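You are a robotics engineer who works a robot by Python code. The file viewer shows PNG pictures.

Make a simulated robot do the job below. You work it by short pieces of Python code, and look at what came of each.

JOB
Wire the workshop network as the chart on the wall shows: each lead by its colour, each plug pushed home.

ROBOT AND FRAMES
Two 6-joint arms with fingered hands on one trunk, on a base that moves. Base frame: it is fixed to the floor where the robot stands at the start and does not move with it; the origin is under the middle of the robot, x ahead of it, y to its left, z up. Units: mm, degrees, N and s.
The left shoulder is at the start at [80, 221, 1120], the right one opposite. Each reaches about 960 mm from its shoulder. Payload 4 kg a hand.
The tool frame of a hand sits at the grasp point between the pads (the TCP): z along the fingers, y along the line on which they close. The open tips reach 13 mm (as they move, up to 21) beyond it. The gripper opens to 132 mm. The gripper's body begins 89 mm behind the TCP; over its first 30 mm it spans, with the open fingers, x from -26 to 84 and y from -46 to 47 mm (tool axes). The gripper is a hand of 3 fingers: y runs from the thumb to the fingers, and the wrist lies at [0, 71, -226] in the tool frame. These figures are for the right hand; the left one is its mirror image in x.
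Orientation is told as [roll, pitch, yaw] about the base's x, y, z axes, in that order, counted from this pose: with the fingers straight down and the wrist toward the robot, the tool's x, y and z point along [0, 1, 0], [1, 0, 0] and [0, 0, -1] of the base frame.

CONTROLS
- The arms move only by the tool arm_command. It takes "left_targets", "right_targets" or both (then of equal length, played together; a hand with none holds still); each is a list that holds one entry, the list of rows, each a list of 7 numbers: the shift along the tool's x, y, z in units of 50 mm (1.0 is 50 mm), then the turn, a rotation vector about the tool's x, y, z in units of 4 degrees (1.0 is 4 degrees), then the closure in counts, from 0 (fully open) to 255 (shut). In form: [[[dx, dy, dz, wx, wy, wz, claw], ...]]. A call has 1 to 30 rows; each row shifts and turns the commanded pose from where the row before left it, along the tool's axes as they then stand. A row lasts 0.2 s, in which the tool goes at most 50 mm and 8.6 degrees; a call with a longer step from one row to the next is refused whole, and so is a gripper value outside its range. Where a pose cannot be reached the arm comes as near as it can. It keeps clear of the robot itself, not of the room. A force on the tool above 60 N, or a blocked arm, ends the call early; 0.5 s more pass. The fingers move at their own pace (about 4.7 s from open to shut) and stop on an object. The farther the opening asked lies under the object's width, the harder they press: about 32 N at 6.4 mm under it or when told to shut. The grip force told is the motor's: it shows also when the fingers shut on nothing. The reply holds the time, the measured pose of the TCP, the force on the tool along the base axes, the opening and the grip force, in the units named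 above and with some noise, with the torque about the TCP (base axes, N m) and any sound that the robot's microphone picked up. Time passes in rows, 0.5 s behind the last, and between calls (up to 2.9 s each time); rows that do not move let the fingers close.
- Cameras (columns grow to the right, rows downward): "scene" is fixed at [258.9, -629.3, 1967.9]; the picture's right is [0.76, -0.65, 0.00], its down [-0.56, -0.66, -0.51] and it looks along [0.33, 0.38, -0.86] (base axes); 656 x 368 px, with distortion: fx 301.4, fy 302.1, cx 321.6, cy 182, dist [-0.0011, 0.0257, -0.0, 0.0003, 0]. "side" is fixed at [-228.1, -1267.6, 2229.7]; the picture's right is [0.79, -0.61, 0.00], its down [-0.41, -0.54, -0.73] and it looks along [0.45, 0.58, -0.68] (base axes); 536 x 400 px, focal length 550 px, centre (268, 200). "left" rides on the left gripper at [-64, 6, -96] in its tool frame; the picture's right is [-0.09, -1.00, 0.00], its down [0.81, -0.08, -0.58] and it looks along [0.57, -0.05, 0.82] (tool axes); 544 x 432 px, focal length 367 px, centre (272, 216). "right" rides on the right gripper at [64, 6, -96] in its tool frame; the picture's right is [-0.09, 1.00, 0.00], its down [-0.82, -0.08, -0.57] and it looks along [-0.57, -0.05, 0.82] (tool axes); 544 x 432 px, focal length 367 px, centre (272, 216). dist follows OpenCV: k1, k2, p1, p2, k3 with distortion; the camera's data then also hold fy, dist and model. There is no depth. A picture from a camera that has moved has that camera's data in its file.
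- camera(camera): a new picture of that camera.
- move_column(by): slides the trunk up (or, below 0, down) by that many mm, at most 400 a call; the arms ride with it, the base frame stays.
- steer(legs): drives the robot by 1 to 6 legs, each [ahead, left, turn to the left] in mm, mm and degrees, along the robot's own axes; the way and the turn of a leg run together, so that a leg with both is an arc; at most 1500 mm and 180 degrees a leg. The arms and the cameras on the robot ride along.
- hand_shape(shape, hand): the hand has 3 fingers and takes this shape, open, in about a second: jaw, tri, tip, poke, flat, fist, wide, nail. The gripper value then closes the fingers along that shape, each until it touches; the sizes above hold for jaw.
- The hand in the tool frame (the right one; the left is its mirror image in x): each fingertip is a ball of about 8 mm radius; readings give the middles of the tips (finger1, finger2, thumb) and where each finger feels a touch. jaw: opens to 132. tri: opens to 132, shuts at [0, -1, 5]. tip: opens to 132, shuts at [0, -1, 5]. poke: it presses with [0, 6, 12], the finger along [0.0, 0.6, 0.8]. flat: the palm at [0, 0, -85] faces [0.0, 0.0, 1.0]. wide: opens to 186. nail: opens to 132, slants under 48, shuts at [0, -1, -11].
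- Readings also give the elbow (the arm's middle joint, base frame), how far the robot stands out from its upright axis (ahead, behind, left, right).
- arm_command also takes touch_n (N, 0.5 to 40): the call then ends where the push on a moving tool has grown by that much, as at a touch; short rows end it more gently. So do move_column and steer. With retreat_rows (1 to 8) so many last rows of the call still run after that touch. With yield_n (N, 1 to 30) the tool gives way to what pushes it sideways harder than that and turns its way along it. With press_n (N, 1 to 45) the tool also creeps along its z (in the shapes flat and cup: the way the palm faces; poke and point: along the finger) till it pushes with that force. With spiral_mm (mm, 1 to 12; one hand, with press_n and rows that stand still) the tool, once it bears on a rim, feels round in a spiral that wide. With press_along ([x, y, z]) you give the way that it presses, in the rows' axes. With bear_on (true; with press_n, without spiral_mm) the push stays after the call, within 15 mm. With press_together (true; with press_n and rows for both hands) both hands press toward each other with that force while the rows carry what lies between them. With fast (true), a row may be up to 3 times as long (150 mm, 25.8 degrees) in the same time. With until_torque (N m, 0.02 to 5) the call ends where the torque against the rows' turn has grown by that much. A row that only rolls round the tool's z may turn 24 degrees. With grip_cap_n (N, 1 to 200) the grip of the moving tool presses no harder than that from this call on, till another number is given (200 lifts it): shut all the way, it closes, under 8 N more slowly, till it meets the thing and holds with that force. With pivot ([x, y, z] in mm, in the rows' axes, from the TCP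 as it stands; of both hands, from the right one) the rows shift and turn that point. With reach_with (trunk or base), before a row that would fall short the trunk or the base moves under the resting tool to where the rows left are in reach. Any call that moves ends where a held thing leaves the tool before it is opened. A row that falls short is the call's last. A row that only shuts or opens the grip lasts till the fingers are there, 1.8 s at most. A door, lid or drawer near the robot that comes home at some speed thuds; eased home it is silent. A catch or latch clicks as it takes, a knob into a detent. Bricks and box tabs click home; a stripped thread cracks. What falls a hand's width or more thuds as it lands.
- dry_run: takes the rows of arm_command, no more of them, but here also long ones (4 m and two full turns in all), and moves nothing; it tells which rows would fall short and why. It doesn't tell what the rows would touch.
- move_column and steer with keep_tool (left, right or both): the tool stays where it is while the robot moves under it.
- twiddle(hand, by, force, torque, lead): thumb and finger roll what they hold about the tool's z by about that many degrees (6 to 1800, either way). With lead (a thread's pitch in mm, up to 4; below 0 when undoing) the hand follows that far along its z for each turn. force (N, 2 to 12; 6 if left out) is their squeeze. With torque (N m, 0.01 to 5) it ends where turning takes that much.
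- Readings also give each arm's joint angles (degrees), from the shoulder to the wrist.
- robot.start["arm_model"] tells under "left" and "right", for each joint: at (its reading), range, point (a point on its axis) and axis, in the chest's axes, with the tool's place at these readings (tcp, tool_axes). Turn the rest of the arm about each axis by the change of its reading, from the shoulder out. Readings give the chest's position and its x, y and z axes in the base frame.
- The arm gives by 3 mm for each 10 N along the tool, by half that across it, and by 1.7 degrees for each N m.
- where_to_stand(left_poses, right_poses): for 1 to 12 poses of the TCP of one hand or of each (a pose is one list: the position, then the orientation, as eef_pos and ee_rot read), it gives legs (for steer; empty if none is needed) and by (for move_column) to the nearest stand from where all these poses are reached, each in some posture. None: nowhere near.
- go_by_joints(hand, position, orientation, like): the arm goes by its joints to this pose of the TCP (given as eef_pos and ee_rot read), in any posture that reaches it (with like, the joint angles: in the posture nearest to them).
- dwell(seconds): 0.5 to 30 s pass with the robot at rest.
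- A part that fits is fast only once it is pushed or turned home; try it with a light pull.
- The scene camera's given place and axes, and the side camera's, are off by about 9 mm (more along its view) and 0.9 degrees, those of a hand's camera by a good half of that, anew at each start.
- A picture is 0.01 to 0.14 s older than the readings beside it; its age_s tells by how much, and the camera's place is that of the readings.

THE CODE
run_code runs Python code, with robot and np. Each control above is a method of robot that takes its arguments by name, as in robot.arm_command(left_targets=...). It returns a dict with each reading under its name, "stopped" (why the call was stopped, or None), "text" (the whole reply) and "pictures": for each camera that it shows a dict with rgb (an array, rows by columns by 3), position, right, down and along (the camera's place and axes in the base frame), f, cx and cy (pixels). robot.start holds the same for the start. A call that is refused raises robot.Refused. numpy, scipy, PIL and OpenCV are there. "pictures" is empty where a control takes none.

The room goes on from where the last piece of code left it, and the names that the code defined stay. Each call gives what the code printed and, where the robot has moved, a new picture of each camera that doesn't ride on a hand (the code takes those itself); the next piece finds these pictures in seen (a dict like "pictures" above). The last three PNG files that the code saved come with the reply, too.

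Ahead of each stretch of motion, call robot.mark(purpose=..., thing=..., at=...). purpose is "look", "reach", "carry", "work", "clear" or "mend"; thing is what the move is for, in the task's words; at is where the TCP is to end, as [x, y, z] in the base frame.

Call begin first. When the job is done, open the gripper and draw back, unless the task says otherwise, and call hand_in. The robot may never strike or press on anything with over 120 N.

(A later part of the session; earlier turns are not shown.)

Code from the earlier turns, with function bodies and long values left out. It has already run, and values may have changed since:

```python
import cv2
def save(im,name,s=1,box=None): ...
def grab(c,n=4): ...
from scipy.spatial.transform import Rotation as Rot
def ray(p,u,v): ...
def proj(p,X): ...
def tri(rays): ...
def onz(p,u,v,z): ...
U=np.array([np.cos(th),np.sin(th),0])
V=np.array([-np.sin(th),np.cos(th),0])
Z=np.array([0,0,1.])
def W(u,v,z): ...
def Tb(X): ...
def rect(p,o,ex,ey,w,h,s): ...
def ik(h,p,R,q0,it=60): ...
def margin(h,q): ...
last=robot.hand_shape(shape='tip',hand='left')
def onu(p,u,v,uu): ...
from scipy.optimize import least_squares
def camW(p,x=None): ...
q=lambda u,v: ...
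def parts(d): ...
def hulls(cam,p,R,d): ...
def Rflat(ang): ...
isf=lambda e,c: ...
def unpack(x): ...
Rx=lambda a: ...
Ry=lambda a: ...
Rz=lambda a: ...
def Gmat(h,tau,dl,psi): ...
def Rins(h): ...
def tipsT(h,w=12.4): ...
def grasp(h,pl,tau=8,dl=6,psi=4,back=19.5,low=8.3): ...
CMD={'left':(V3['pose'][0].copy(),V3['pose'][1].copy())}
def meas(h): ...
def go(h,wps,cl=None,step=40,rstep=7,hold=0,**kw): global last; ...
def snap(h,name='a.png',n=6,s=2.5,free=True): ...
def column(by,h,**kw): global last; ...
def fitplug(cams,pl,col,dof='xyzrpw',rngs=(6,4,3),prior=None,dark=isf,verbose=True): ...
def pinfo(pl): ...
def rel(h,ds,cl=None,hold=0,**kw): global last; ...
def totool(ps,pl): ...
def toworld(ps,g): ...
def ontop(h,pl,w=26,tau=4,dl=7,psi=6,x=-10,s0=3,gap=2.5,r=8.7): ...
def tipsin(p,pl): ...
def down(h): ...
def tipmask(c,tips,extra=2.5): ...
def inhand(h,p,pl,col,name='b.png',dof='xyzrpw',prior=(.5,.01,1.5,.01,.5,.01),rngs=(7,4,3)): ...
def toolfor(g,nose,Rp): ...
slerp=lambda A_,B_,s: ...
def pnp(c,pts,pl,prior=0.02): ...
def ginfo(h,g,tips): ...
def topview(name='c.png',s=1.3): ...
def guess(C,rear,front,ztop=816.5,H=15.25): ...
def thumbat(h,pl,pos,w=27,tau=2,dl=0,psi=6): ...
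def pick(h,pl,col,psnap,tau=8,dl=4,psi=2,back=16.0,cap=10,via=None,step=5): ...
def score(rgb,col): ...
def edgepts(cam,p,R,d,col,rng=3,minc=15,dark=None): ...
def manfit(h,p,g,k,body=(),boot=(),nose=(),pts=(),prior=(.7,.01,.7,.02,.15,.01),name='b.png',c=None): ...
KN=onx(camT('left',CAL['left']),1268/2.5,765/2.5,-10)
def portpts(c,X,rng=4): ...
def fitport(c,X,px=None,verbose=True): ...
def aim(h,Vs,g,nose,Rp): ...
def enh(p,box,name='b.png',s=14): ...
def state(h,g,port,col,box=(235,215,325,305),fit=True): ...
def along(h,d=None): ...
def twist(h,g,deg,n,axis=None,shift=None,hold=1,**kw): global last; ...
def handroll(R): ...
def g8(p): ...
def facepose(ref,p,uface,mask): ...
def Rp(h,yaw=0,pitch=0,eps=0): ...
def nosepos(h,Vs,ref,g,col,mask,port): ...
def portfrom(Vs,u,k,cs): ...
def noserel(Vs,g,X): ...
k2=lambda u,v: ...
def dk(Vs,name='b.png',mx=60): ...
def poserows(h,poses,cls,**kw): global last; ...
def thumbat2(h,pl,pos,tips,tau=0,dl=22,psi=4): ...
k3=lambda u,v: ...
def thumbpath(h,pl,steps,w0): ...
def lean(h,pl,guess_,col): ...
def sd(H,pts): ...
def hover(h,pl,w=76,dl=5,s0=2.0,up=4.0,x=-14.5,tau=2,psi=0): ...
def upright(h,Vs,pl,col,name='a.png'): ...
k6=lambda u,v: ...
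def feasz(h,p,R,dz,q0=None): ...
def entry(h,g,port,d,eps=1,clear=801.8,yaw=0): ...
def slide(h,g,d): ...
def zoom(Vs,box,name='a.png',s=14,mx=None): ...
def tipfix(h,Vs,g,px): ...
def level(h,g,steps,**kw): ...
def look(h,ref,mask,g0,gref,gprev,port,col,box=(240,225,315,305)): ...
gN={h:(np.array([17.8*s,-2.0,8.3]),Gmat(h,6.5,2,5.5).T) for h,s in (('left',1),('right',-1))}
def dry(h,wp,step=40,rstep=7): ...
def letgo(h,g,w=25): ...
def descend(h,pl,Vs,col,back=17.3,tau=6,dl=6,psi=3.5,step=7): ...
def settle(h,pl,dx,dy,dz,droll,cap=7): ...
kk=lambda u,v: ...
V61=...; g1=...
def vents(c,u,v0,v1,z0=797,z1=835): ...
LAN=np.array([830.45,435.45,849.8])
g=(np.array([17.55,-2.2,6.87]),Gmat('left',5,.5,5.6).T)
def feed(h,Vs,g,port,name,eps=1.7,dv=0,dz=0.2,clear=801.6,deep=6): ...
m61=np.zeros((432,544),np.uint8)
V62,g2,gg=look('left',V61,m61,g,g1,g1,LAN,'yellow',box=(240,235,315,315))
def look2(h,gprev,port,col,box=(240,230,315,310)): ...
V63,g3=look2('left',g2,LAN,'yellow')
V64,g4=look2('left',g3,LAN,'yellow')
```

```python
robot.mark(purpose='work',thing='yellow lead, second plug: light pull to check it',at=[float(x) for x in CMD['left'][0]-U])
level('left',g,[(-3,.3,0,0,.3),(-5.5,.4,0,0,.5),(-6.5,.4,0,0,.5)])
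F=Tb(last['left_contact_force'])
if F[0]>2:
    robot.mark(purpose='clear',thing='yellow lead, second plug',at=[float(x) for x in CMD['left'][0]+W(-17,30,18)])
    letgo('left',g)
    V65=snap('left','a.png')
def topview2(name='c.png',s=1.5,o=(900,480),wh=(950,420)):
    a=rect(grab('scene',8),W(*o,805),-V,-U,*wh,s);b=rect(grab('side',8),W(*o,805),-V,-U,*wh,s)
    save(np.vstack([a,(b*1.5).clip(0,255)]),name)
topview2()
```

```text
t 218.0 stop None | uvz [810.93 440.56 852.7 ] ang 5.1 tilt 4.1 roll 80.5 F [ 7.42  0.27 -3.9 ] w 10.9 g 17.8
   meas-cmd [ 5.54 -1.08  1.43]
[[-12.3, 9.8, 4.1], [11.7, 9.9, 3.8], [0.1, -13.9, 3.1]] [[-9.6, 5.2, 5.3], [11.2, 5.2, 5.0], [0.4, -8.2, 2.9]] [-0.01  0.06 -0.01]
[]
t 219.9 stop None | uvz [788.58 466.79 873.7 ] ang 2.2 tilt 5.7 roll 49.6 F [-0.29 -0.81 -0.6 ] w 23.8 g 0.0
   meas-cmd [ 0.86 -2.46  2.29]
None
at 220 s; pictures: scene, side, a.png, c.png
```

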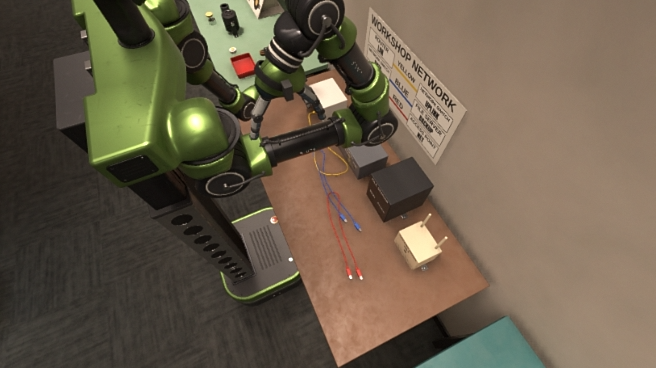

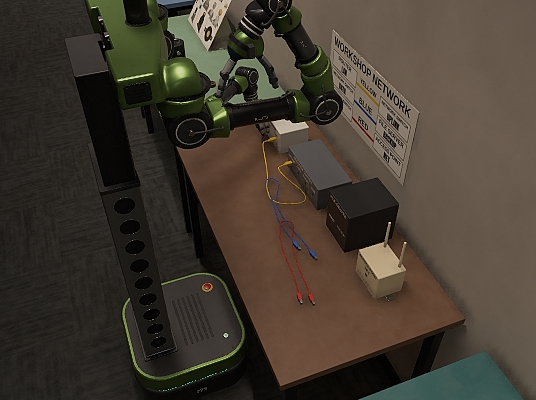

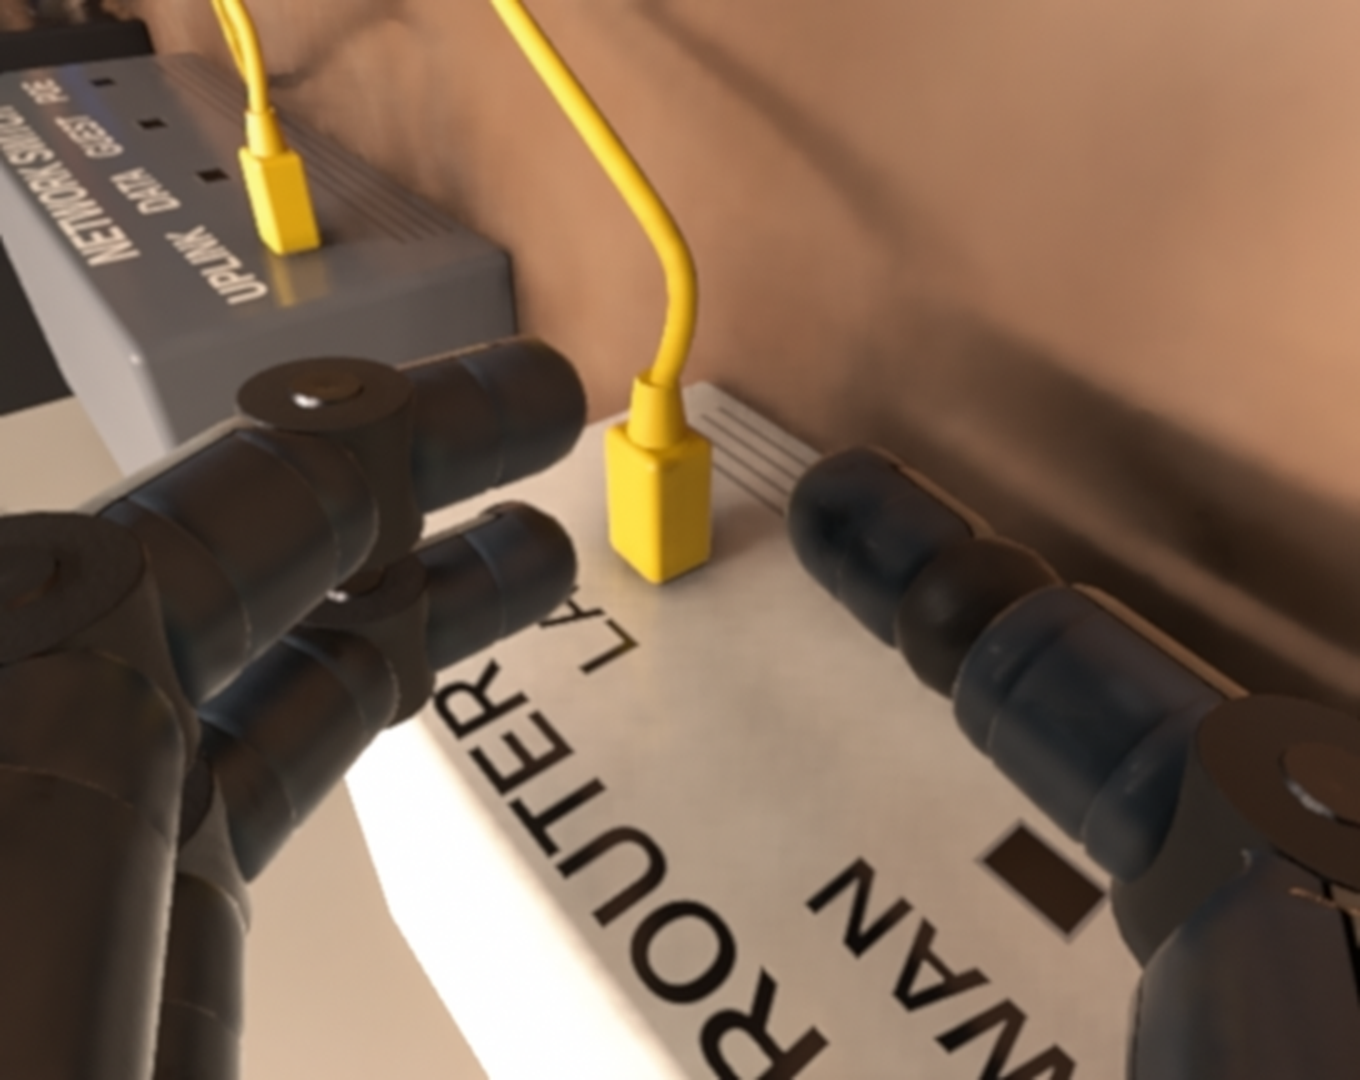

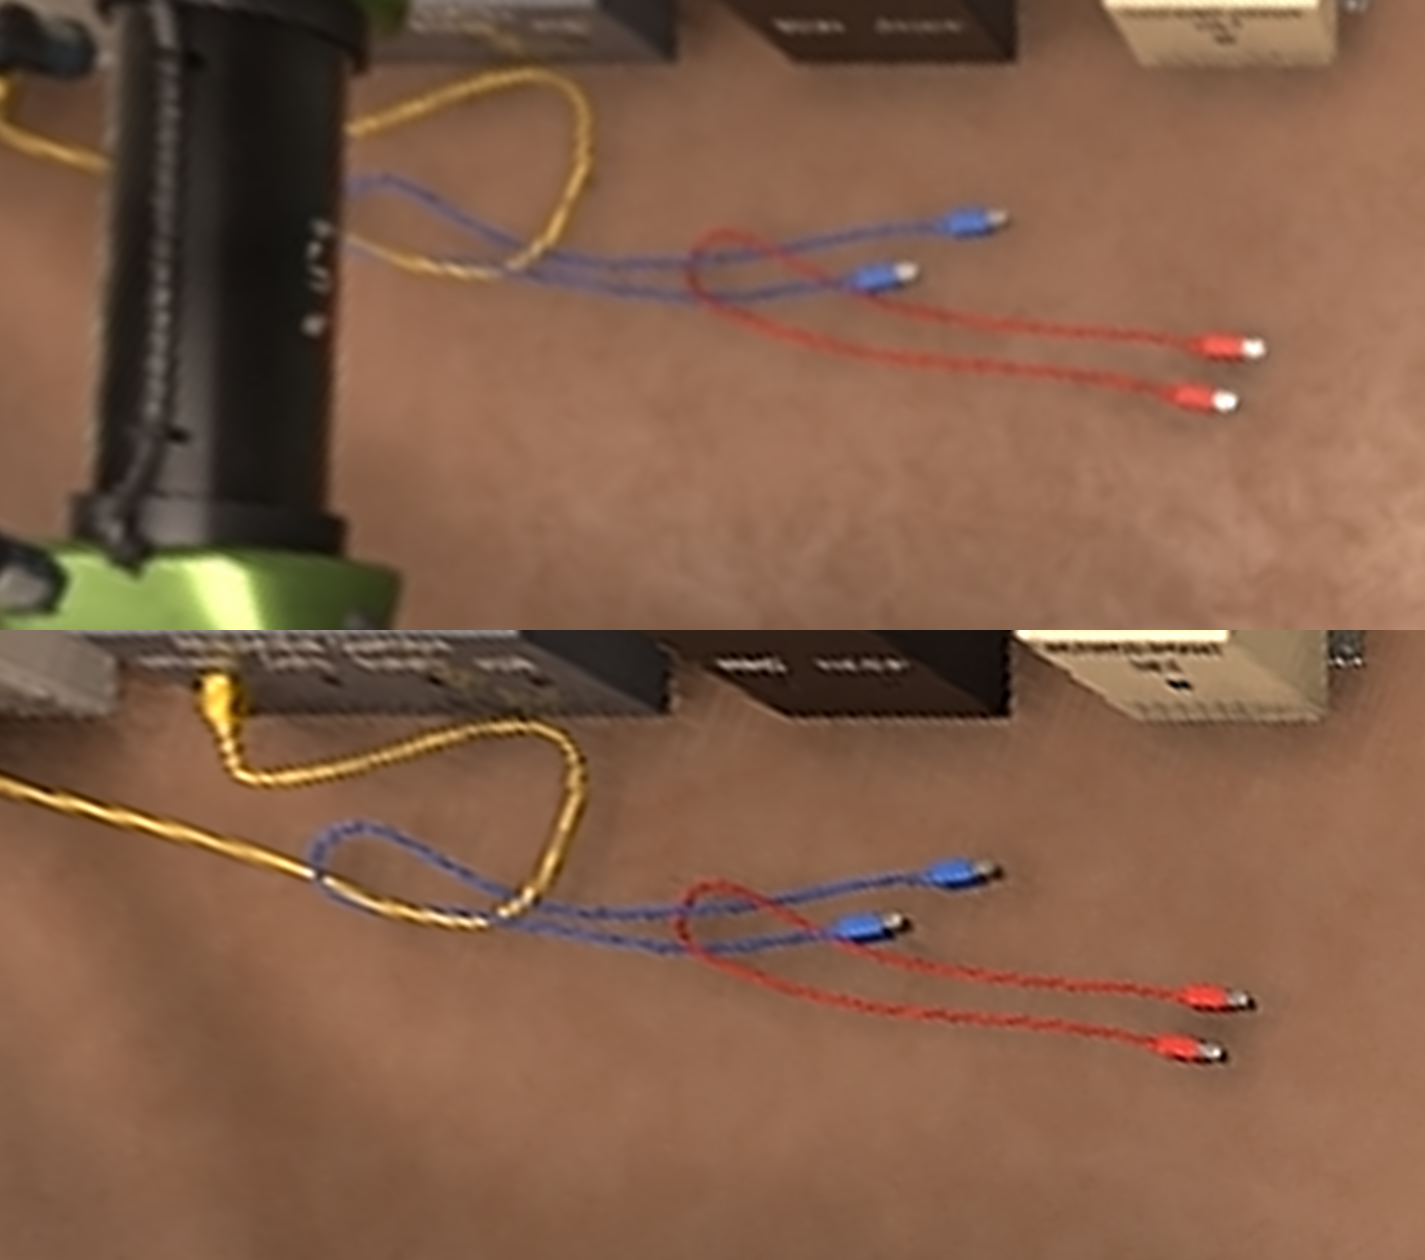

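```python
S5=grab('scene',10);D5=grab('side',10)
save(S5['rgb'],'a.png',7,(300,95,470,290));save((D5['rgb']*1.5).clip(0,255),'b.png',7,(250,115,420,310))
print(last['trunk travel left (down, up)'],Tb(last['chest position']))
def feasb(h,p,R,sh,q0):
    c=np.array(last['chest position'])+W(*sh);Rc=np.array(last['chest axes']).T
    q_,e=ik(h,Rc.T@(p-c),Rc.T@R,q0,it=80);return q_,e
PORTS=dict(DATA=np.array([830.6,197.85,849.65]),POE=np.array([830.6,61.55,849.65]),BACKUP=np.array([830.6,-155,849.65]),NET=np.array([830.6,-340,849.65]))
TT={}
for k,X in PORTS.items():
    TT[k]=[entry('right',gN['right'],X,-8,eps=1.5)[1:],toolfor(gN['right'],X+[22,0,0],Rp('right',0,0,6))]
for k,pl in dict(P1=(W(725,-178,808.4),Rflat(-82)),P2=(W(690,-118,808.4),Rflat(-80)),R1=(W(640,-350,808.4),Rflat(-93)),R2=(W(605,-330,808.4),Rflat(-97))).items():
    gp,gR,_=grasp('right',pl,5,0,4,17,9);TT[k]=[(gp,gR),(gp+22*Z,gR)]
for du,dv in ((0,0),(0,-130),(0,-260)):
    print('base',du,dv)
    for dz in (170,130,90,50,10,-30,-70):
        o=[]
        for k,L in TT.items():
            r=[feasb('right',p,R,(du,dv,dz),[-10,20,0,50,-40,-80,120] if k in PORTS else [0,20,0,50,0,-100,0]) for p,R in L]
            o.append('%s %s'%(k,'%3.0f'%min(margin('right',x[0]) for x in r) if max(x[1] for x in r)<2e-3 else '  -'))
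        print('  ',dz,' | '.join(o))
```

```text
[-665.0, 175.0] [ 283.16  119.51 1412.9 ]
base 0 0
   170 DATA   - | POE   - | BACKUP   - | NET   - | P1   9 | P2   6 | R1  13 | R2  10
   130 DATA   - | POE   - | BACKUP   - | NET   - | P1   1 | P2   - | R1   6 | R2   3
   90 DATA   - | POE   - | BACKUP   - | NET   - | P1   - | P2   - | R1   - | R2   -
   50 DATA   - | POE   - | BACKUP   - | NET   - | P1   - | P2   - | R1   - | R2   -
   10 DATA   - | POE   - | BACKUP   - | NET   - | P1   - | P2   - | R1   - | R2   -
   -30 DATA   - | POE   - | BACKUP   - | NET   - | P1   - | P2   - | R1   - | R2   -
   -70 DATA   - | POE   - | BACKUP   - | NET   - | P1   - | P2   - | R1   - | R2   -
base 0 -130
   170 DATA   - | POE   - | BACKUP   - | NET   - | P1   8 | P2   7 | R1   6 | R2   4
   130 DATA   - | POE   - | BACKUP   - | NET   - | P1   - | P2   - | R1   - | R2   -
   90 DATA   - | POE   - | BACKUP   - | NET   - | P1   - | P2   - | R1   - | R2   -
   50 DATA   - | POE   - | BACKUP   - | NET   - | P1   - | P2   - | R1   - | R2   -
   10 DATA   - | POE   - | BACKUP   - | NET   - | P1   - | P2   - | R1   - | R2   -
   -30 DATA   - | POE   - | BACKUP   - | NET   - | P1   - | P2   - | R1   - | R2   -
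   -70 DATA   - | POE   - | BACKUP   - | NET   - | P1   - | P2   - | R1   - | R2   -
base 0 -260
   170 DATA   - | POE   - | BACKUP   - | NET   - | P1   - | P2   - | R1   4 | R2   4
   130 DATA   - | POE   - | BACKUP   - | NET   - | P1   5 | P2   6 | R1   - | R2   -
   90 DATA   - | POE   - | BACKUP   - | NET   - | P1   - | P2   - | R1   - | R2   -
   50 DATA   - | POE   - | BACKUP   - | NET   - | P1   - | P2   - | R1   - | R2   -
   10 DATA   - | POE   - | BACKUP   - | NET   - | P1   - | P2   - | R1   - | R2   -
   -30 DATA   - | POE   - | BACKUP   - | NET   - | P1   - | P2   - | R1   - | R2   -
   -70 DATA  52 | POE   - | BACKUP   - | NET   - | P1   - | P2   - | R1   - | R2   -
at 220 s; pictures: a.png, b.png
```

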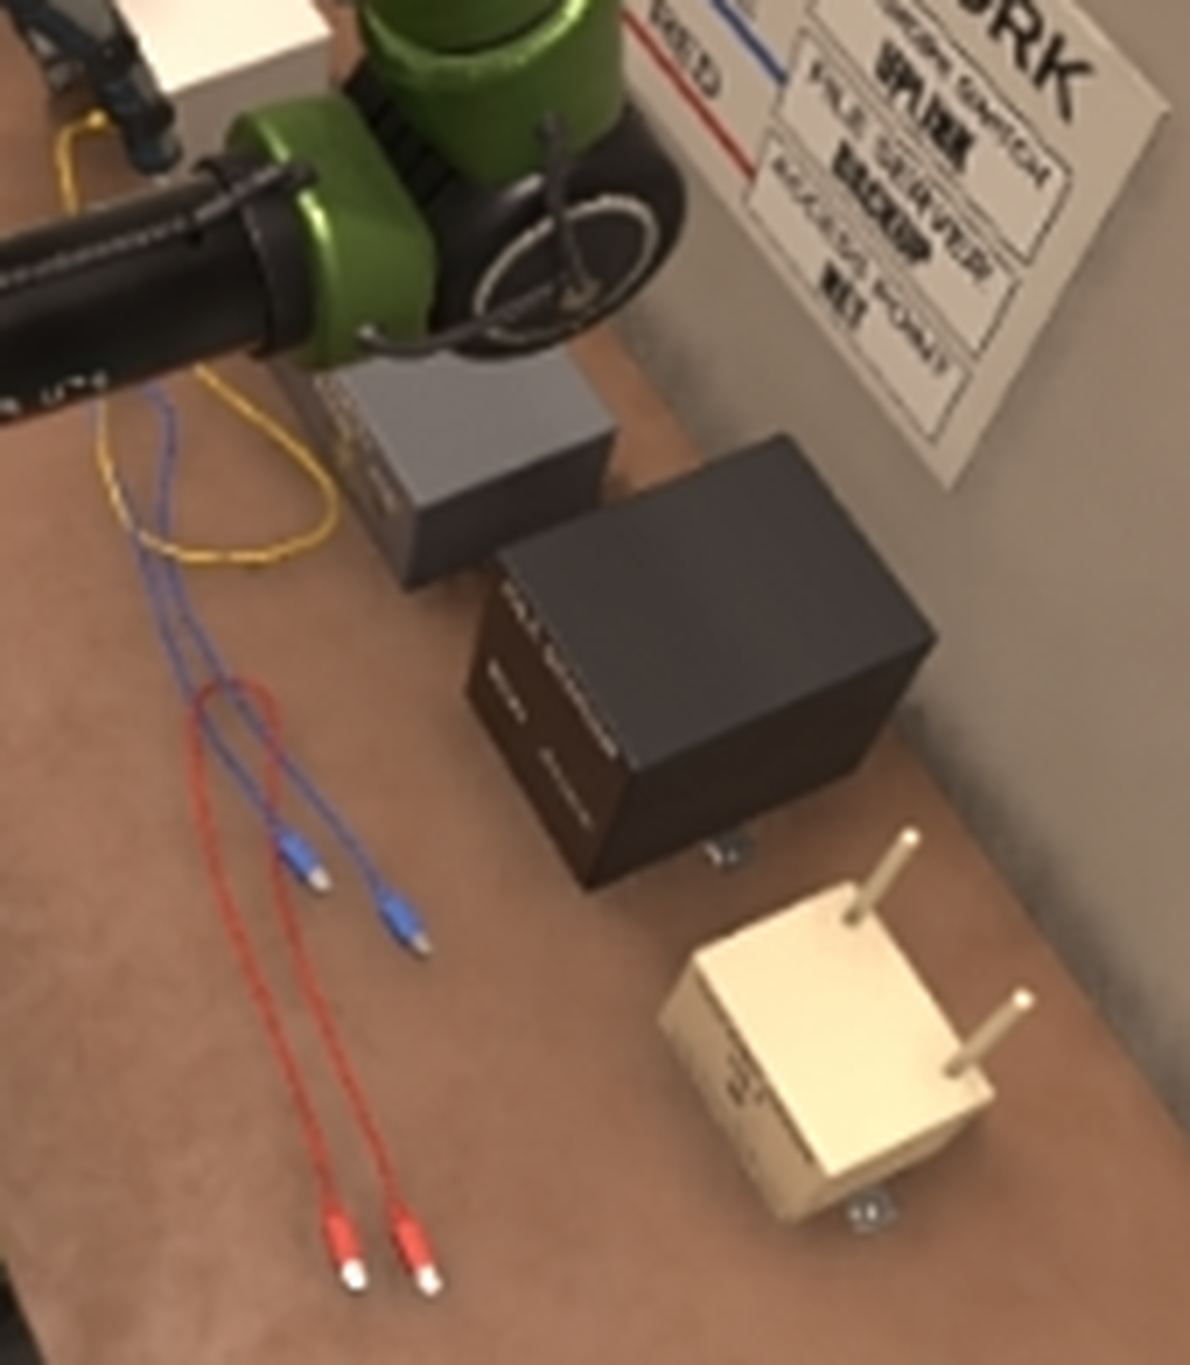

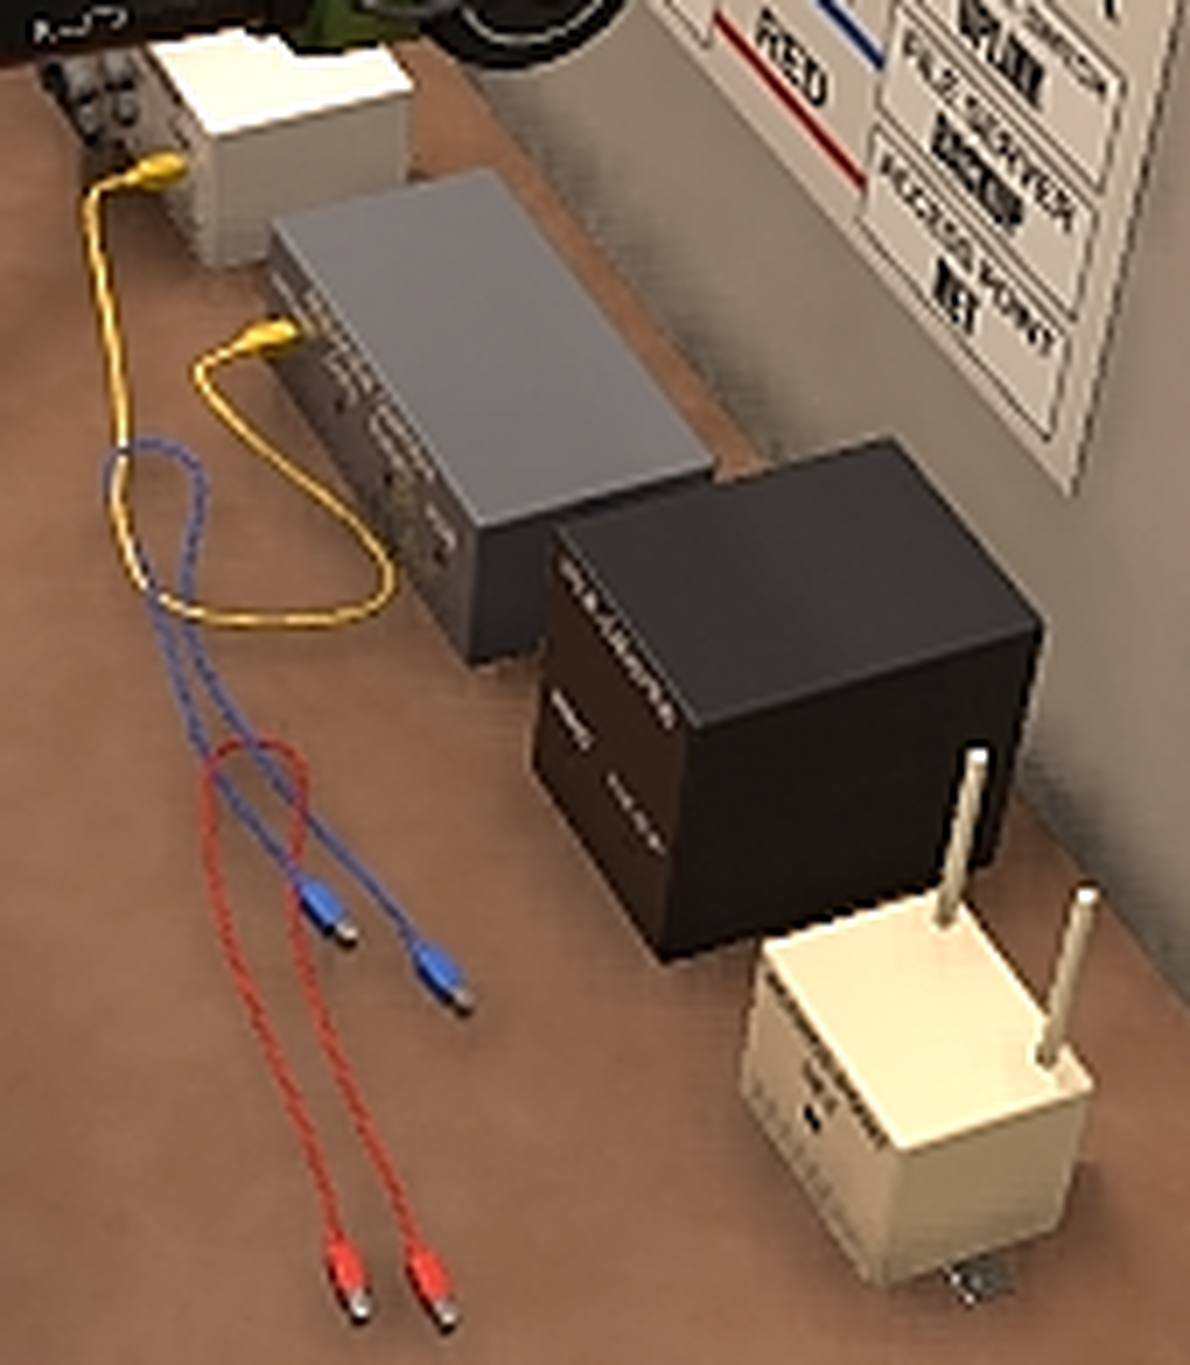

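```python
ks=lambda u,v:(300+u/7,95+v/7);kd=lambda u,v:(250+u/7,115+v/7)
def adj(c,x):
    Rm=Rot.from_rotvec(np.radians(x[3:])).as_matrix();return dict(c,position=np.array(c['position'])+x[:3],right=Rm@c['right'],down=Rm@c['down'],along=Rm@c['along'])
nan=np.nan
PT=[((830.6,27,800.8),(408,590),(470,665)),((830.6,27,903),(415,508),(477,528)),((nan,27,903),(615,430),(715,466)),((830.6,304,903),None,(272,223)),((830.5,392,903),(172,96),(213,135)),((830.5,392,800.8),None,(208,266)),
((817.6,266,849.65),None,(272,333)),((817.5,435.4,849.7),None,(161,169)),((830.6,197.85,849.65),None,(342,406)),((830.6,61.55,849.65),None,(438,558)),
((830.6,nan,800.8),(467,692),(531,768)),((830.6,nan,800.8),(588,893),(664,966)),((830.6,nan,nan),(497,552),(553,524)),((830.6,nan,nan),(637,768),(700,725)),
((830.6,nan,800.8),(658,1018),(741,1083)),((830.6,nan,800.8),(790,1227),(877,1289)),((830.6,nan,903),(695,957),(763,941)),((830.6,nan,903),(834,1176),(903,1149)),((nan,nan,nan),(910,837),(978,756)),((nan,nan,nan),(1022,998),(1087,896))]
def resF(x):
    a,b=adj(S5,x[:6]),adj(D5,x[6:12]);X=x[12:].reshape(-1,3);r=[x[:12]/np.tile([7,7,7,.6,.6,.6],2)]
    for Xi,(kn,s_,d_) in zip(X,PT):
        kn=np.array(kn,float);ok=~np.isnan(kn);r.append((Xi-kn)[ok]/1.2)
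        if s_:r.append((proj(a,W(*Xi))[0]-ks(*s_))/.4)
        r.append((proj(b,W(*Xi))[0]-kd(*d_))/.4)
    return np.concatenate(r)
X0=[Tb(tri([ray(S5,*ks(*s_)),ray(D5,*kd(*d_))])[0]) if s_ else kn for kn,s_,d_ in PT]
s_=least_squares(resF,np.r_[np.zeros(12),np.ravel(X0)],loss='soft_l1');FX=dict(scene=s_.x[:6],side=s_.x[6:12]);print(FX,np.sqrt(np.mean(s_.fun**2)));print(s_.x[12:].reshape(-1,3).round(1))
Sa,Da=adj(S5,FX['scene']),adj(D5,FX['side'])
print('NET',onu(Da,*kd(812,1121),830.6),'BACKUP label',onu(Da,*kd(636,813),830.6),onu(Sa,*ks(568,790),830.6),'MAIN',onu(Da,*kd(572,720),830.6))
def topview3(name='c.png',s=1.5,o=(860,480),wh=(950,400),z=806):
    out=[]
    for k,gain in (('scene',1),('side',1.5)):
        a=np.ascontiguousarray((rect(adj(grab(k,8),FX[k]),W(*o,z),-V,-U,*wh,s)*gain).clip(0,255).astype(np.uint8))
        for u_ in range(500,900,100):
            cv2.putText(a,str(u_),(2,int((o[0]-u_)*s)),0,.45,(255,255,255),1)
            for v_ in range(-600,600,100): cv2.drawMarker(a,(int((o[1]-v_)*s),int((o[0]-u_)*s)),(255,255,255),0,7,1)
        for v_ in range(-600,600,100): cv2.putText(a,str(v_),(int((o[1]-v_)*s)-12,a.shape[0]-5),0,.45,(255,255,255),1)
        out.append(a)
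    save(np.vstack(out),name)
topview3()
for du,dv in ((0,0),(0,-130),(0,-260)):
    print('base',du,dv)
    for dz in (170,130,90,50,10,-30,-70,-120):
        o=[]
        for k,L in TT.items():
            if k not in PORTS: continue
            r=[feasb('right',p,R,(du,dv,dz),[10,20,0,50,45,-80,-118]) for p,R in L]
            o.append('%s %s'%(k,'%3.0f'%min(margin('right',x[0]) for x in r) if max(x[1] for x in r)<2e-3 else '  -'))
        print('  ',dz,' | '.join(o))
```

```text
{'scene': array([-2.43, -1.61, -0.31,  0.38,  1.12,  0.09]), 'side': array([-3.57,  0.88,  1.1 , -0.18,  0.28,  0.07])} 0.5603804825821799
[[ 831.5   27.3  801.3]
 [ 829.5   27.   902.5]
 [ 965.    26.3  902.3]
 [ 830.8  303.5  902.5]
 [ 831.1  391.3  902.6]
 [ 830.5  392.5  801.4]
 [ 817.6  266.5  850.2]
 [ 817.3  435.6  849.8]
 [ 830.5  197.7  849.4]
 [ 829.7   62.1  849.7]
 [ 830.6  -52.3  800.6]
 [ 831.1 -200.   800.8]
 [ 830.3  -50.4  967.9]
 [ 831.4 -198.7  967.7]
 [ 830.6 -281.5  800.9]
 [ 831.4 -412.2  801.3]
 [ 830.1 -282.1  903.1]
 [ 830.4 -411.1  902.9]
 [ 914.4 -300.1 1011.6]
 [ 914.9 -390.1 1011.2]]
NET [ 830.6  -342.1   842.68] BACKUP label [ 830.6  -158.07  868.49] [ 830.6  -158.33  865.75] MAIN [830.6  -87.48 867.13]
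base 0 0
   170 DATA   - | POE   - | BACKUP   - | NET   -
   130 DATA   - | POE   - | BACKUP   - | NET   -
   90 DATA  35 | POE  37 | BACKUP   - | NET   -
   50 DATA  50 | POE  37 | BACKUP  10 | NET   -
   10 DATA  45 | POE  31 | BACKUP  19 | NET   -
   -30 DATA  39 | POE  26 | BACKUP  12 | NET   -
   -70 DATA  35 | POE  21 | BACKUP   6 | NET   -
   -120 DATA  29 | POE  15 | BACKUP   - | NET   6
base 0 -130
   170 DATA   - | POE   - | BACKUP   - | NET   -
   130 DATA   - | POE   - | BACKUP   - | NET   -
   90 DATA   - | POE  36 | BACKUP  27 | NET   -
   50 DATA  37 | POE  49 | BACKUP  30 | NET   -
   10 DATA  53 | POE  44 | BACKUP  24 | NET  23
   -30 DATA  53 | POE  39 | BACKUP  18 | NET  13
   -70 DATA  47 | POE  34 | BACKUP  13 | NET   6
   -120 DATA  41 | POE  28 | BACKUP   8 | NET   -
base 0 -260
   170 DATA   - | POE   - | BACKUP   - | NET   -
   130 DATA   - | POE   - | BACKUP   - | NET   -
   90 DATA   - | POE   - | BACKUP  38 | NET   -
   50 DATA   - | POE  39 | BACKUP  41 | NET  28
   10 DATA   - | POE  54 | BACKUP  35 | NET  21
   -30 DATA  39 | POE  52 | BACKUP  30 | NET  15
   -70 DATA  52 | POE  47 | BACKUP  25 | NET  10
   -120 DATA  53 | POE  40 | BACKUP  19 | NET   4
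at 220 s; pictures: c.png
```

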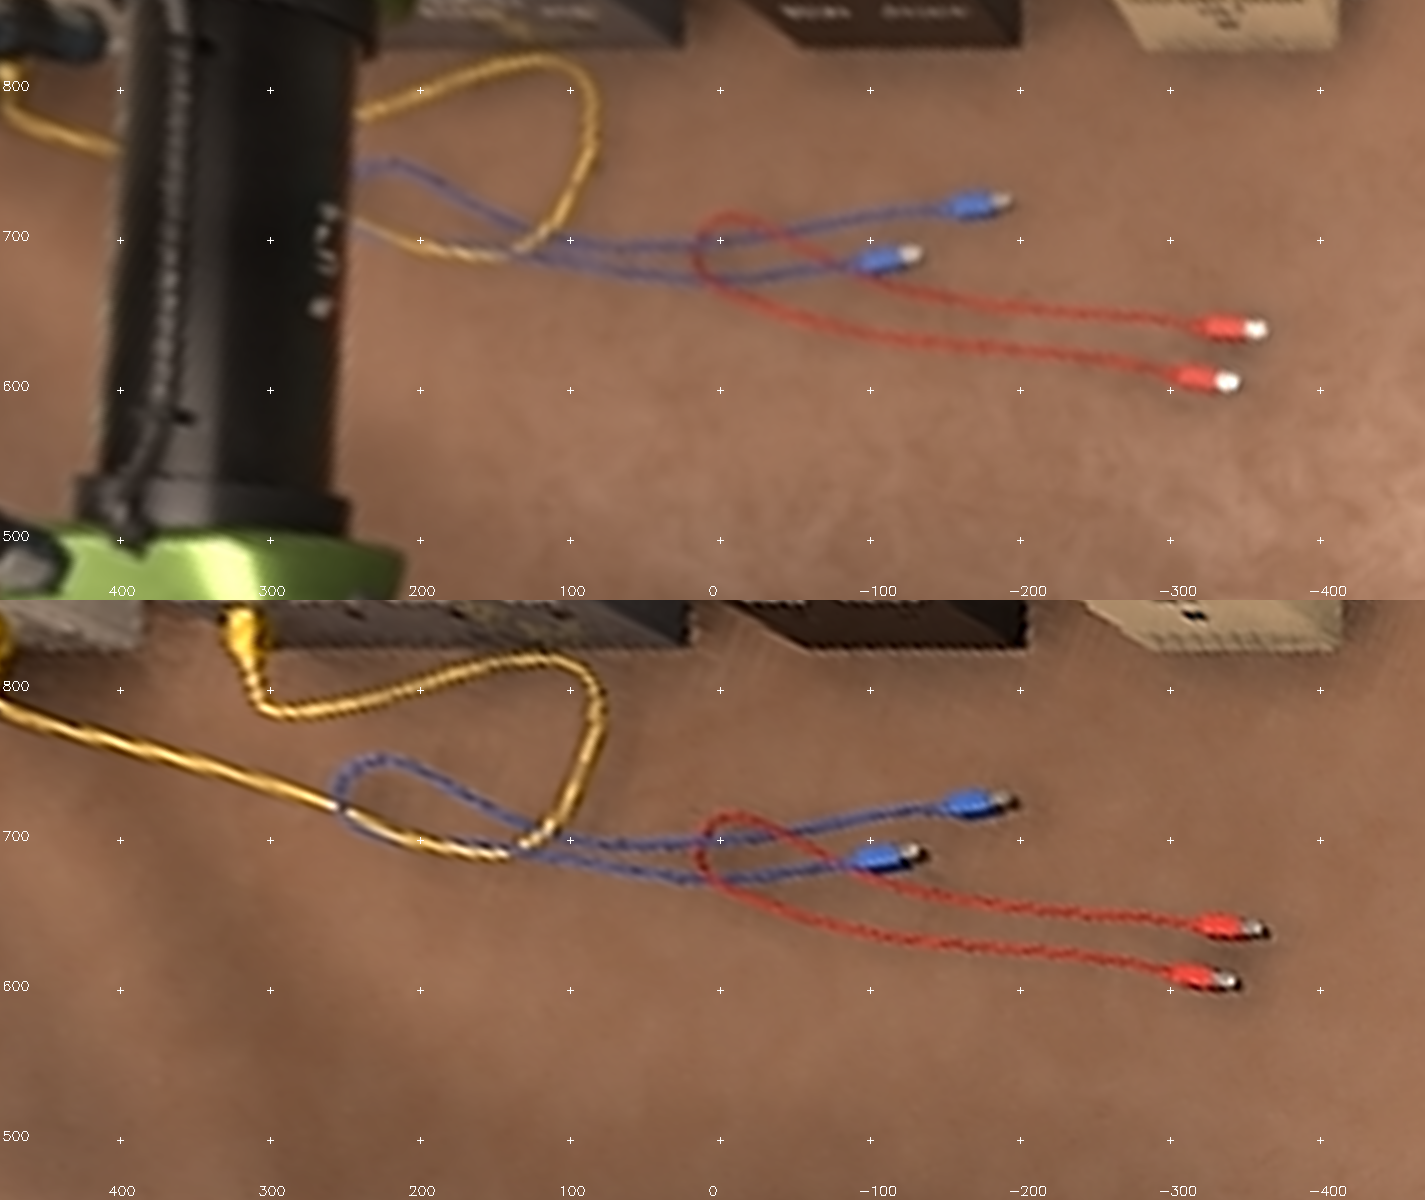

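```python
def poly(P,k,n=30):
    P=np.array([k(*x) for x in P]);return np.vstack([np.linspace(a,b,n,endpoint=False) for a,b in zip(P[:-1],P[1:])])
Ps=poly([(200,370),(250,410),(300,450),(330,485),(333,515),(305,545),(250,556),(190,555),(140,535)],ks)
C65=camW(V65);Ph=poly([(261,112),(258,70),(248,30),(232,0)],q);C64=camW(V64)
for x in [(235,345),(205,365),(200,385),(225,420),(270,462),(320,497),(360,527),(385,558),(390,585),(370,607),(320,620),(240,621),(190,610),(150,590)]:
    o=[]
    zs=np.arange(800,856,.5);Xs=np.array([onz(Da,*kd(*x),z) for z in zs])
    for c,P in ((Sa,Ps),(C65,Ph)):
        d=np.linalg.norm(proj(c,Xs)[:,None]-P[None],axis=2).min(1);i=d.argmin();o.append((Tb(Xs[i]).round(0).tolist(),round(d[i],1)))
    print(x,o)
save(V64['rgb'],'a.png',5,(170,0,400,130))
for ang in (-30,-45,-60,-70):
  for dl in (15,30):
    R=Rflat(ang)@Gmat('left',0,dl,0)
    print(ang,dl,[feasz('left',W(*p),R,dz,[0,0,0,90,-30,-60,-130]) for p in ((787,190,830),(680,215,830)) for dz in (0,150)])
```

```text
(235, 345) [([792.0, 261.0, 856.0], np.float64(10.5)), ([795.0, 267.0, 850.0], np.float64(5.0))]
(205, 365) [([770.0, 251.0, 856.0], np.float64(8.2)), ([775.0, 263.0, 845.0], np.float64(0.1))]
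(200, 385) [([760.0, 236.0, 856.0], np.float64(6.0)), ([767.0, 251.0, 842.0], np.float64(5.2))]
(225, 420) [([767.0, 215.0, 844.0], np.float64(1.1)), ([772.0, 226.0, 834.0], np.float64(3.9))]
(270, 462) [([793.0, 210.0, 809.0], np.float64(0.0)), ([786.0, 194.0, 824.0], np.float64(0.1))]
(320, 497) [([806.0, 169.0, 812.0], np.float64(0.1)), ([804.0, 166.0, 816.0], np.float64(0.3))]
(360, 527) [([815.0, 134.0, 816.0], np.float64(0.0)), ([818.0, 142.0, 809.0], np.float64(0.2))]
(385, 558) [([824.0, 121.0, 802.0], np.float64(0.2)), ([824.0, 120.0, 802.0], np.float64(0.1))]
(390, 585) [([819.0, 102.0, 800.0], np.float64(0.6)), ([819.0, 102.0, 800.0], np.float64(4.3))]
(370, 607) [([801.0, 90.0, 800.0], np.float64(0.8)), ([801.0, 90.0, 800.0], np.float64(5.3))]
(320, 620) [([772.0, 90.0, 800.0], np.float64(0.2)), ([772.0, 90.0, 800.0], np.float64(32.4))]
(240, 621) [([731.0, 105.0, 800.0], np.float64(0.0)), ([731.0, 105.0, 800.0], np.float64(86.0))]
(190, 610) [([709.0, 121.0, 802.0], np.float64(0.0)), ([710.0, 123.0, 800.0], np.float64(119.8))]
(150, 590) [([689.0, 131.0, 814.0], np.float64(0.6)), ([695.0, 146.0, 800.0], np.float64(145.3))]
-30 15 [(array([-36.,  10.,   0.,  82., -55., -96., -89.]), np.float64(0.0)), (array([-36.,  20.,   0.,  42., -56., -78., -64.]), np.float64(0.0)), (array([ -43.,   -5.,    0.,  100.,  -55., -103.,  -87.]), np.float64(0.0)), (array([-43.,   1.,   0.,  68., -53., -87., -66.]), np.float64(0.0))]
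-30 30 [(array([-42.,  12.,   0.,  73., -69., -99., -82.]), np.float64(0.0)), (array([-42.,  38.,   0.,   2., -68., -81., -39.]), np.float64(0.042)), (array([ -50.,   -3.,    0.,   91.,  -68., -108.,  -82.]), np.float64(0.0)), (array([-50.,   7.,   0.,  52., -63., -96., -55.]), np.float64(0.0))]
-45 15 [(array([-36.,   5.,   0.,  89., -54., -84., -99.]), np.float64(0.0)), (array([-36.,  13.,   0.,  53., -60., -69., -74.]), np.float64(0.0)), (array([-43., -10.,   0., 105., -55., -91., -95.]), np.float64(0.0)), (array([-43.,  -4.,   0.,  74., -57., -77., -74.]), np.float64(0.0))]
-45 30 [(array([-42.,   5.,   0.,  83., -70., -86., -89.]), np.float64(0.0)), (array([-42.,  18.,   0.,  37., -75., -76., -57.]), np.float64(0.0)), (array([-52.,  -9.,   0.,  98., -70., -95., -86.]), np.float64(0.0)), (array([-52.,  -0.,   0.,  62., -69., -86., -61.]), np.float64(0.0))]
-60 15 [(array([ -34.,    0.,    0.,   95.,  -51.,  -72., -110.]), np.float64(0.0)), (array([-34.,   7.,   0.,  61., -62., -56., -85.]), np.float64(0.0)), (array([ -42.,  -15.,    0.,  109.,  -53.,  -78., -104.]), np.float64(0.0)), (array([-42.,  -9.,   0.,  78., -60., -64., -82.]), np.float64(0.0))]
-60 30 [(array([-41.,  -2.,   0.,  91., -69., -71., -95.]), np.float64(0.0)), (array([-41.,   8.,   0.,  51., -81., -64., -65.]), np.float64(0.0)), (array([-52., -16.,   0., 104., -70., -81., -91.]), np.float64(0.0)), (array([-52.,  -7.,   0.,  69., -76., -73., -65.]), np.float64(0.0))]
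-70 15 [(array([ -32.,   -3.,    0.,   98.,  -46.,  -63., -118.]), np.float64(0.0)), (array([-32.,   3.,   0.,  65., -62., -47., -92.]), np.float64(0.0)), (array([ -40.,  -18.,    0.,  112.,  -50.,  -68., -112.]), np.float64(0.0)), (array([-40., -12.,   0.,  81., -61., -54., -88.]), np.float64(0.0))]
-70 30 [(array([ -39.,   -6.,    0.,   95.,  -68.,  -60., -100.]), np.float64(0.0)), (array([-39.,   3.,   0.,  58., -86., -53., -68.]), np.float64(0.0)), (array([-50., -21.,   0., 107., -70., -70., -94.]), np.float64(0.0)), (array([-50., -12.,   0.,  73., -81., -63., -67.]), np.float64(0.0))]
at 220 s; pictures: a.png
```

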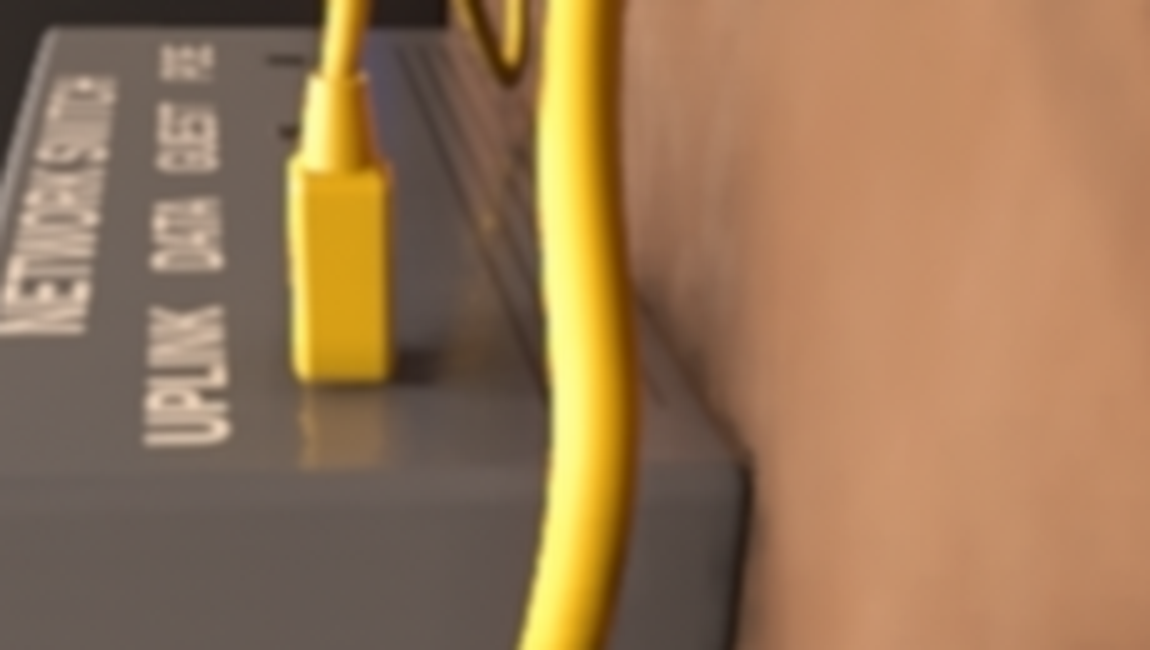

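```python
Rc_=Rflat(-60)@Gmat('left',0,22,0);cp=W(778,212,829.5);pc=cp+Rc_@np.array([0,0,4.5])
print([Tb(pc+Rc_@t).round(1) for t in tipsT('left',22)],Tb(pc+Rc_@[11,-61,-43]),Tb(pc+Rc_@[26,-46,-89]))
robot.mark(purpose='reach',thing='yellow lead: slack in front of switch DATA',at=[float(x) for x in pc])
p0,Ra=CMD['left'];wp=[(W(755,420,898),slerp(Ra,Rc_,.3)),(W(742,290,895),slerp(Ra,Rc_,.8)),(pc-30*Rc_[:,2],Rc_)]
if dry('left',wp,35,7.5):
    go('left',wp,step=35,rstep=7.5);V66=snap('left','a.png');C66=camW(V66)
    print([(proj(C66,W(*x))[0]*2.5).round(0) for x in [(775,263,845),(767,251,842),(772,226,834),(786,194,824),(804,166,816),(818,142,809),(824,120,802)]])
```

```text
[array([759.8, 215.6, 813.7]), array([772. , 194.4, 813.7]), array([796.8, 222.9, 828.9])] [819.99 223.54 888.05] [800.52 194.98 925.08]
13 every row is in reach
t 223.1 stop None | uvz [771.5 205.4 854.1] ang -59.4 tilt 0.0 roll -22.3 F [ 0.88 -0.16 -0.4 ] w 23.8 g 0.1
   meas-cmd [ 2.59 -1.98  1.2 ] [ 0.18 -0.28  0.66]
[array([955.,  89.]), array([829., 143.]), array([709., 326.]), array([637., 514.]), array([618., 640.]), array([600., 720.]), array([561., 774.])]
at 223 s; pictures: scene, side, a.png
```

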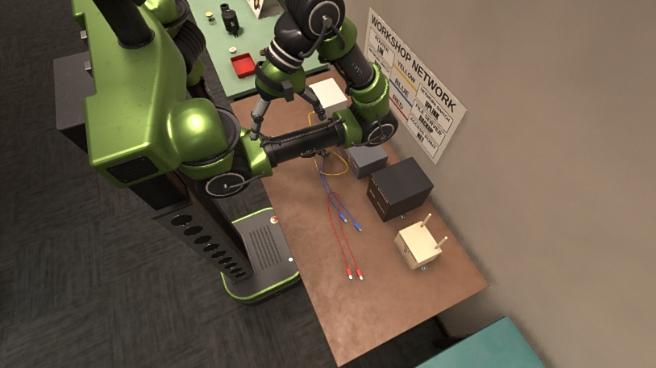

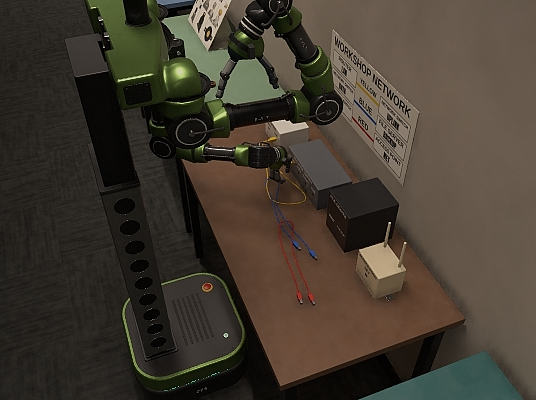

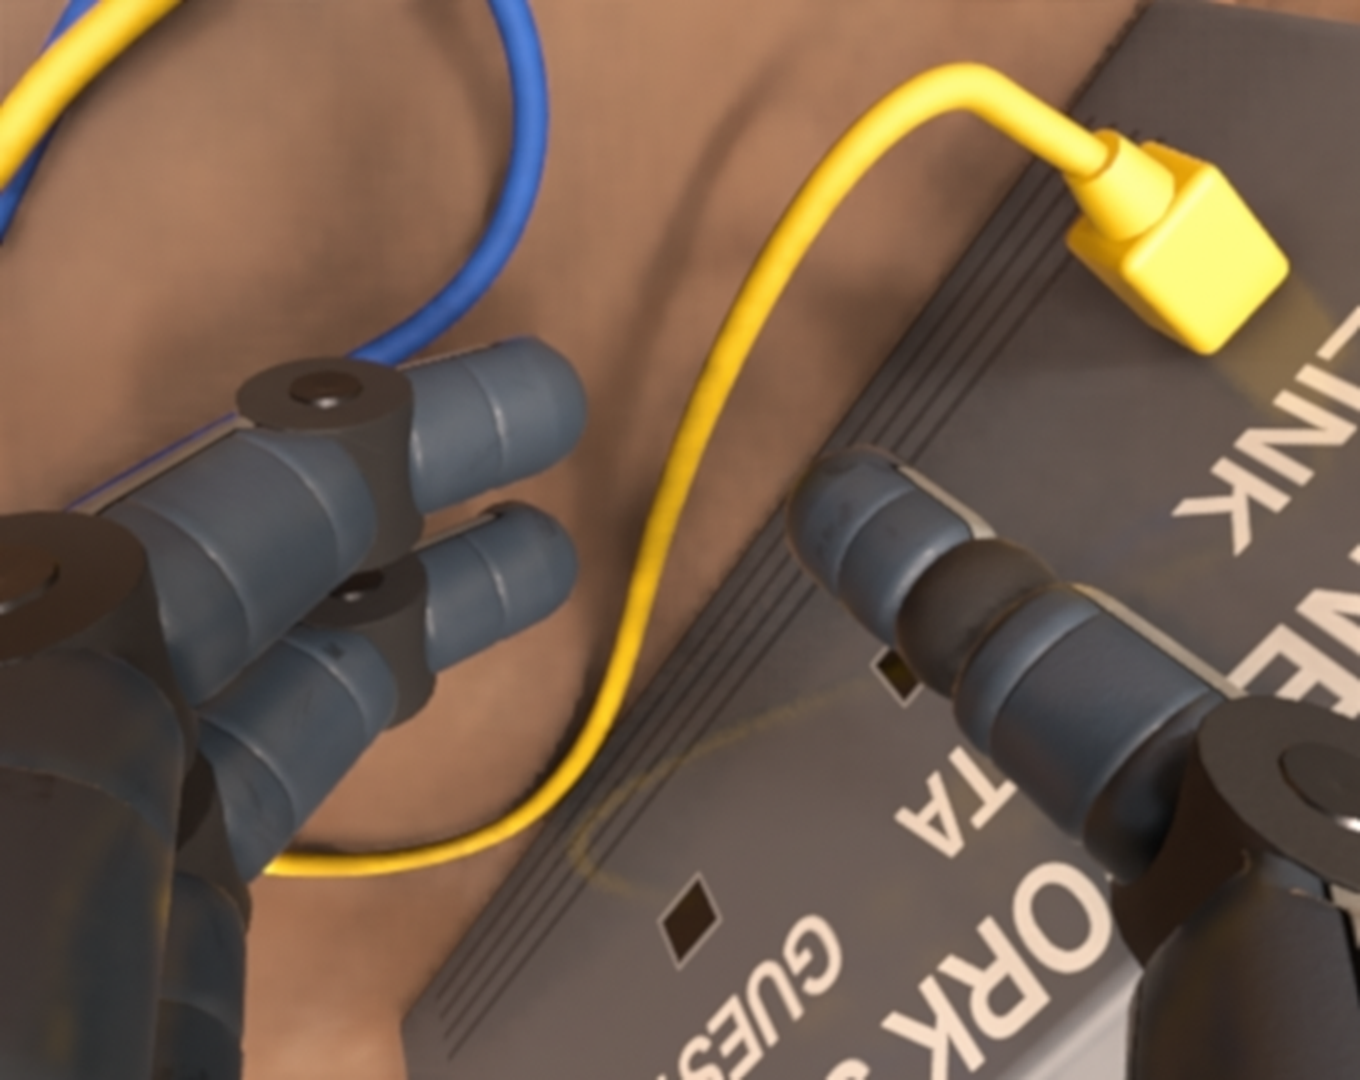

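```python
Ph=poly([(1100,160),(1010,98),(965,80),(915,97),(860,147),(800,230),(745,320),(700,420),(665,515),(640,610),(612,700),(580,765),(530,815),(450,848),(350,865),(270,863)],q)
print(proj(C66,W(830.6,129.7,849.65))*2.5,proj(C66,W(794.7,266,849.65))*2.5)
for x in [(235,345),(205,365),(200,385),(225,420),(247,441),(270,462),(320,497),(360,527),(385,558),(390,585),(370,607)]:
    zs=np.arange(800,856,.5);Xs=np.array([onz(Da,*kd(*x),z) for z in zs])
    d=np.linalg.norm(proj(C66,Xs)[:,None]-Ph[None],axis=2).min(1);i=d.argmin();print(Tb(Xs[i]).round(0).tolist(),round(d[i],1),((Xs[i]-pc)@Rc_).round(1))
print(Tb(V66['pose'][0]-CMD['left'][0]))
```

```text
[[686.96 931.89]] [[1090.48  170.15]]
[795.0, 267.0, 850.0] 0.7 [-39.5 -46.6  -7.8]
[775.0, 264.0, 844.0] 0.7 [-46.2 -27.   -9.2]
[760.0, 236.0, 856.0] 2.8 [-29.3  -6.7 -29.8]
[773.0, 228.0, 832.0] 11.8 [-16.7  -4.4  -5.4]
[786.0, 227.0, 814.0] 8.5 [-8.9 -7.3 15.7]
[797.0, 220.0, 800.0] 5.5 [ 3.  -8.1 30.6]
[809.0, 176.0, 806.0] 0.1 [46.5  0.4 21.2]
[816.0, 137.0, 814.0] 0.1 [84.  10.3  8.1]
[823.0, 118.0, 805.0] 0.4 [104.1  17.1  15. ]
[818.0, 100.0, 802.0] 0.5 [116.9  30.2  13.5]
[801.0, 89.0, 801.0] 0.6 [118.4  49.5   6.3]
[ 1.29 -0.99  0.6 ]
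at 223 s; pictures: none, as the robot has not moved
```

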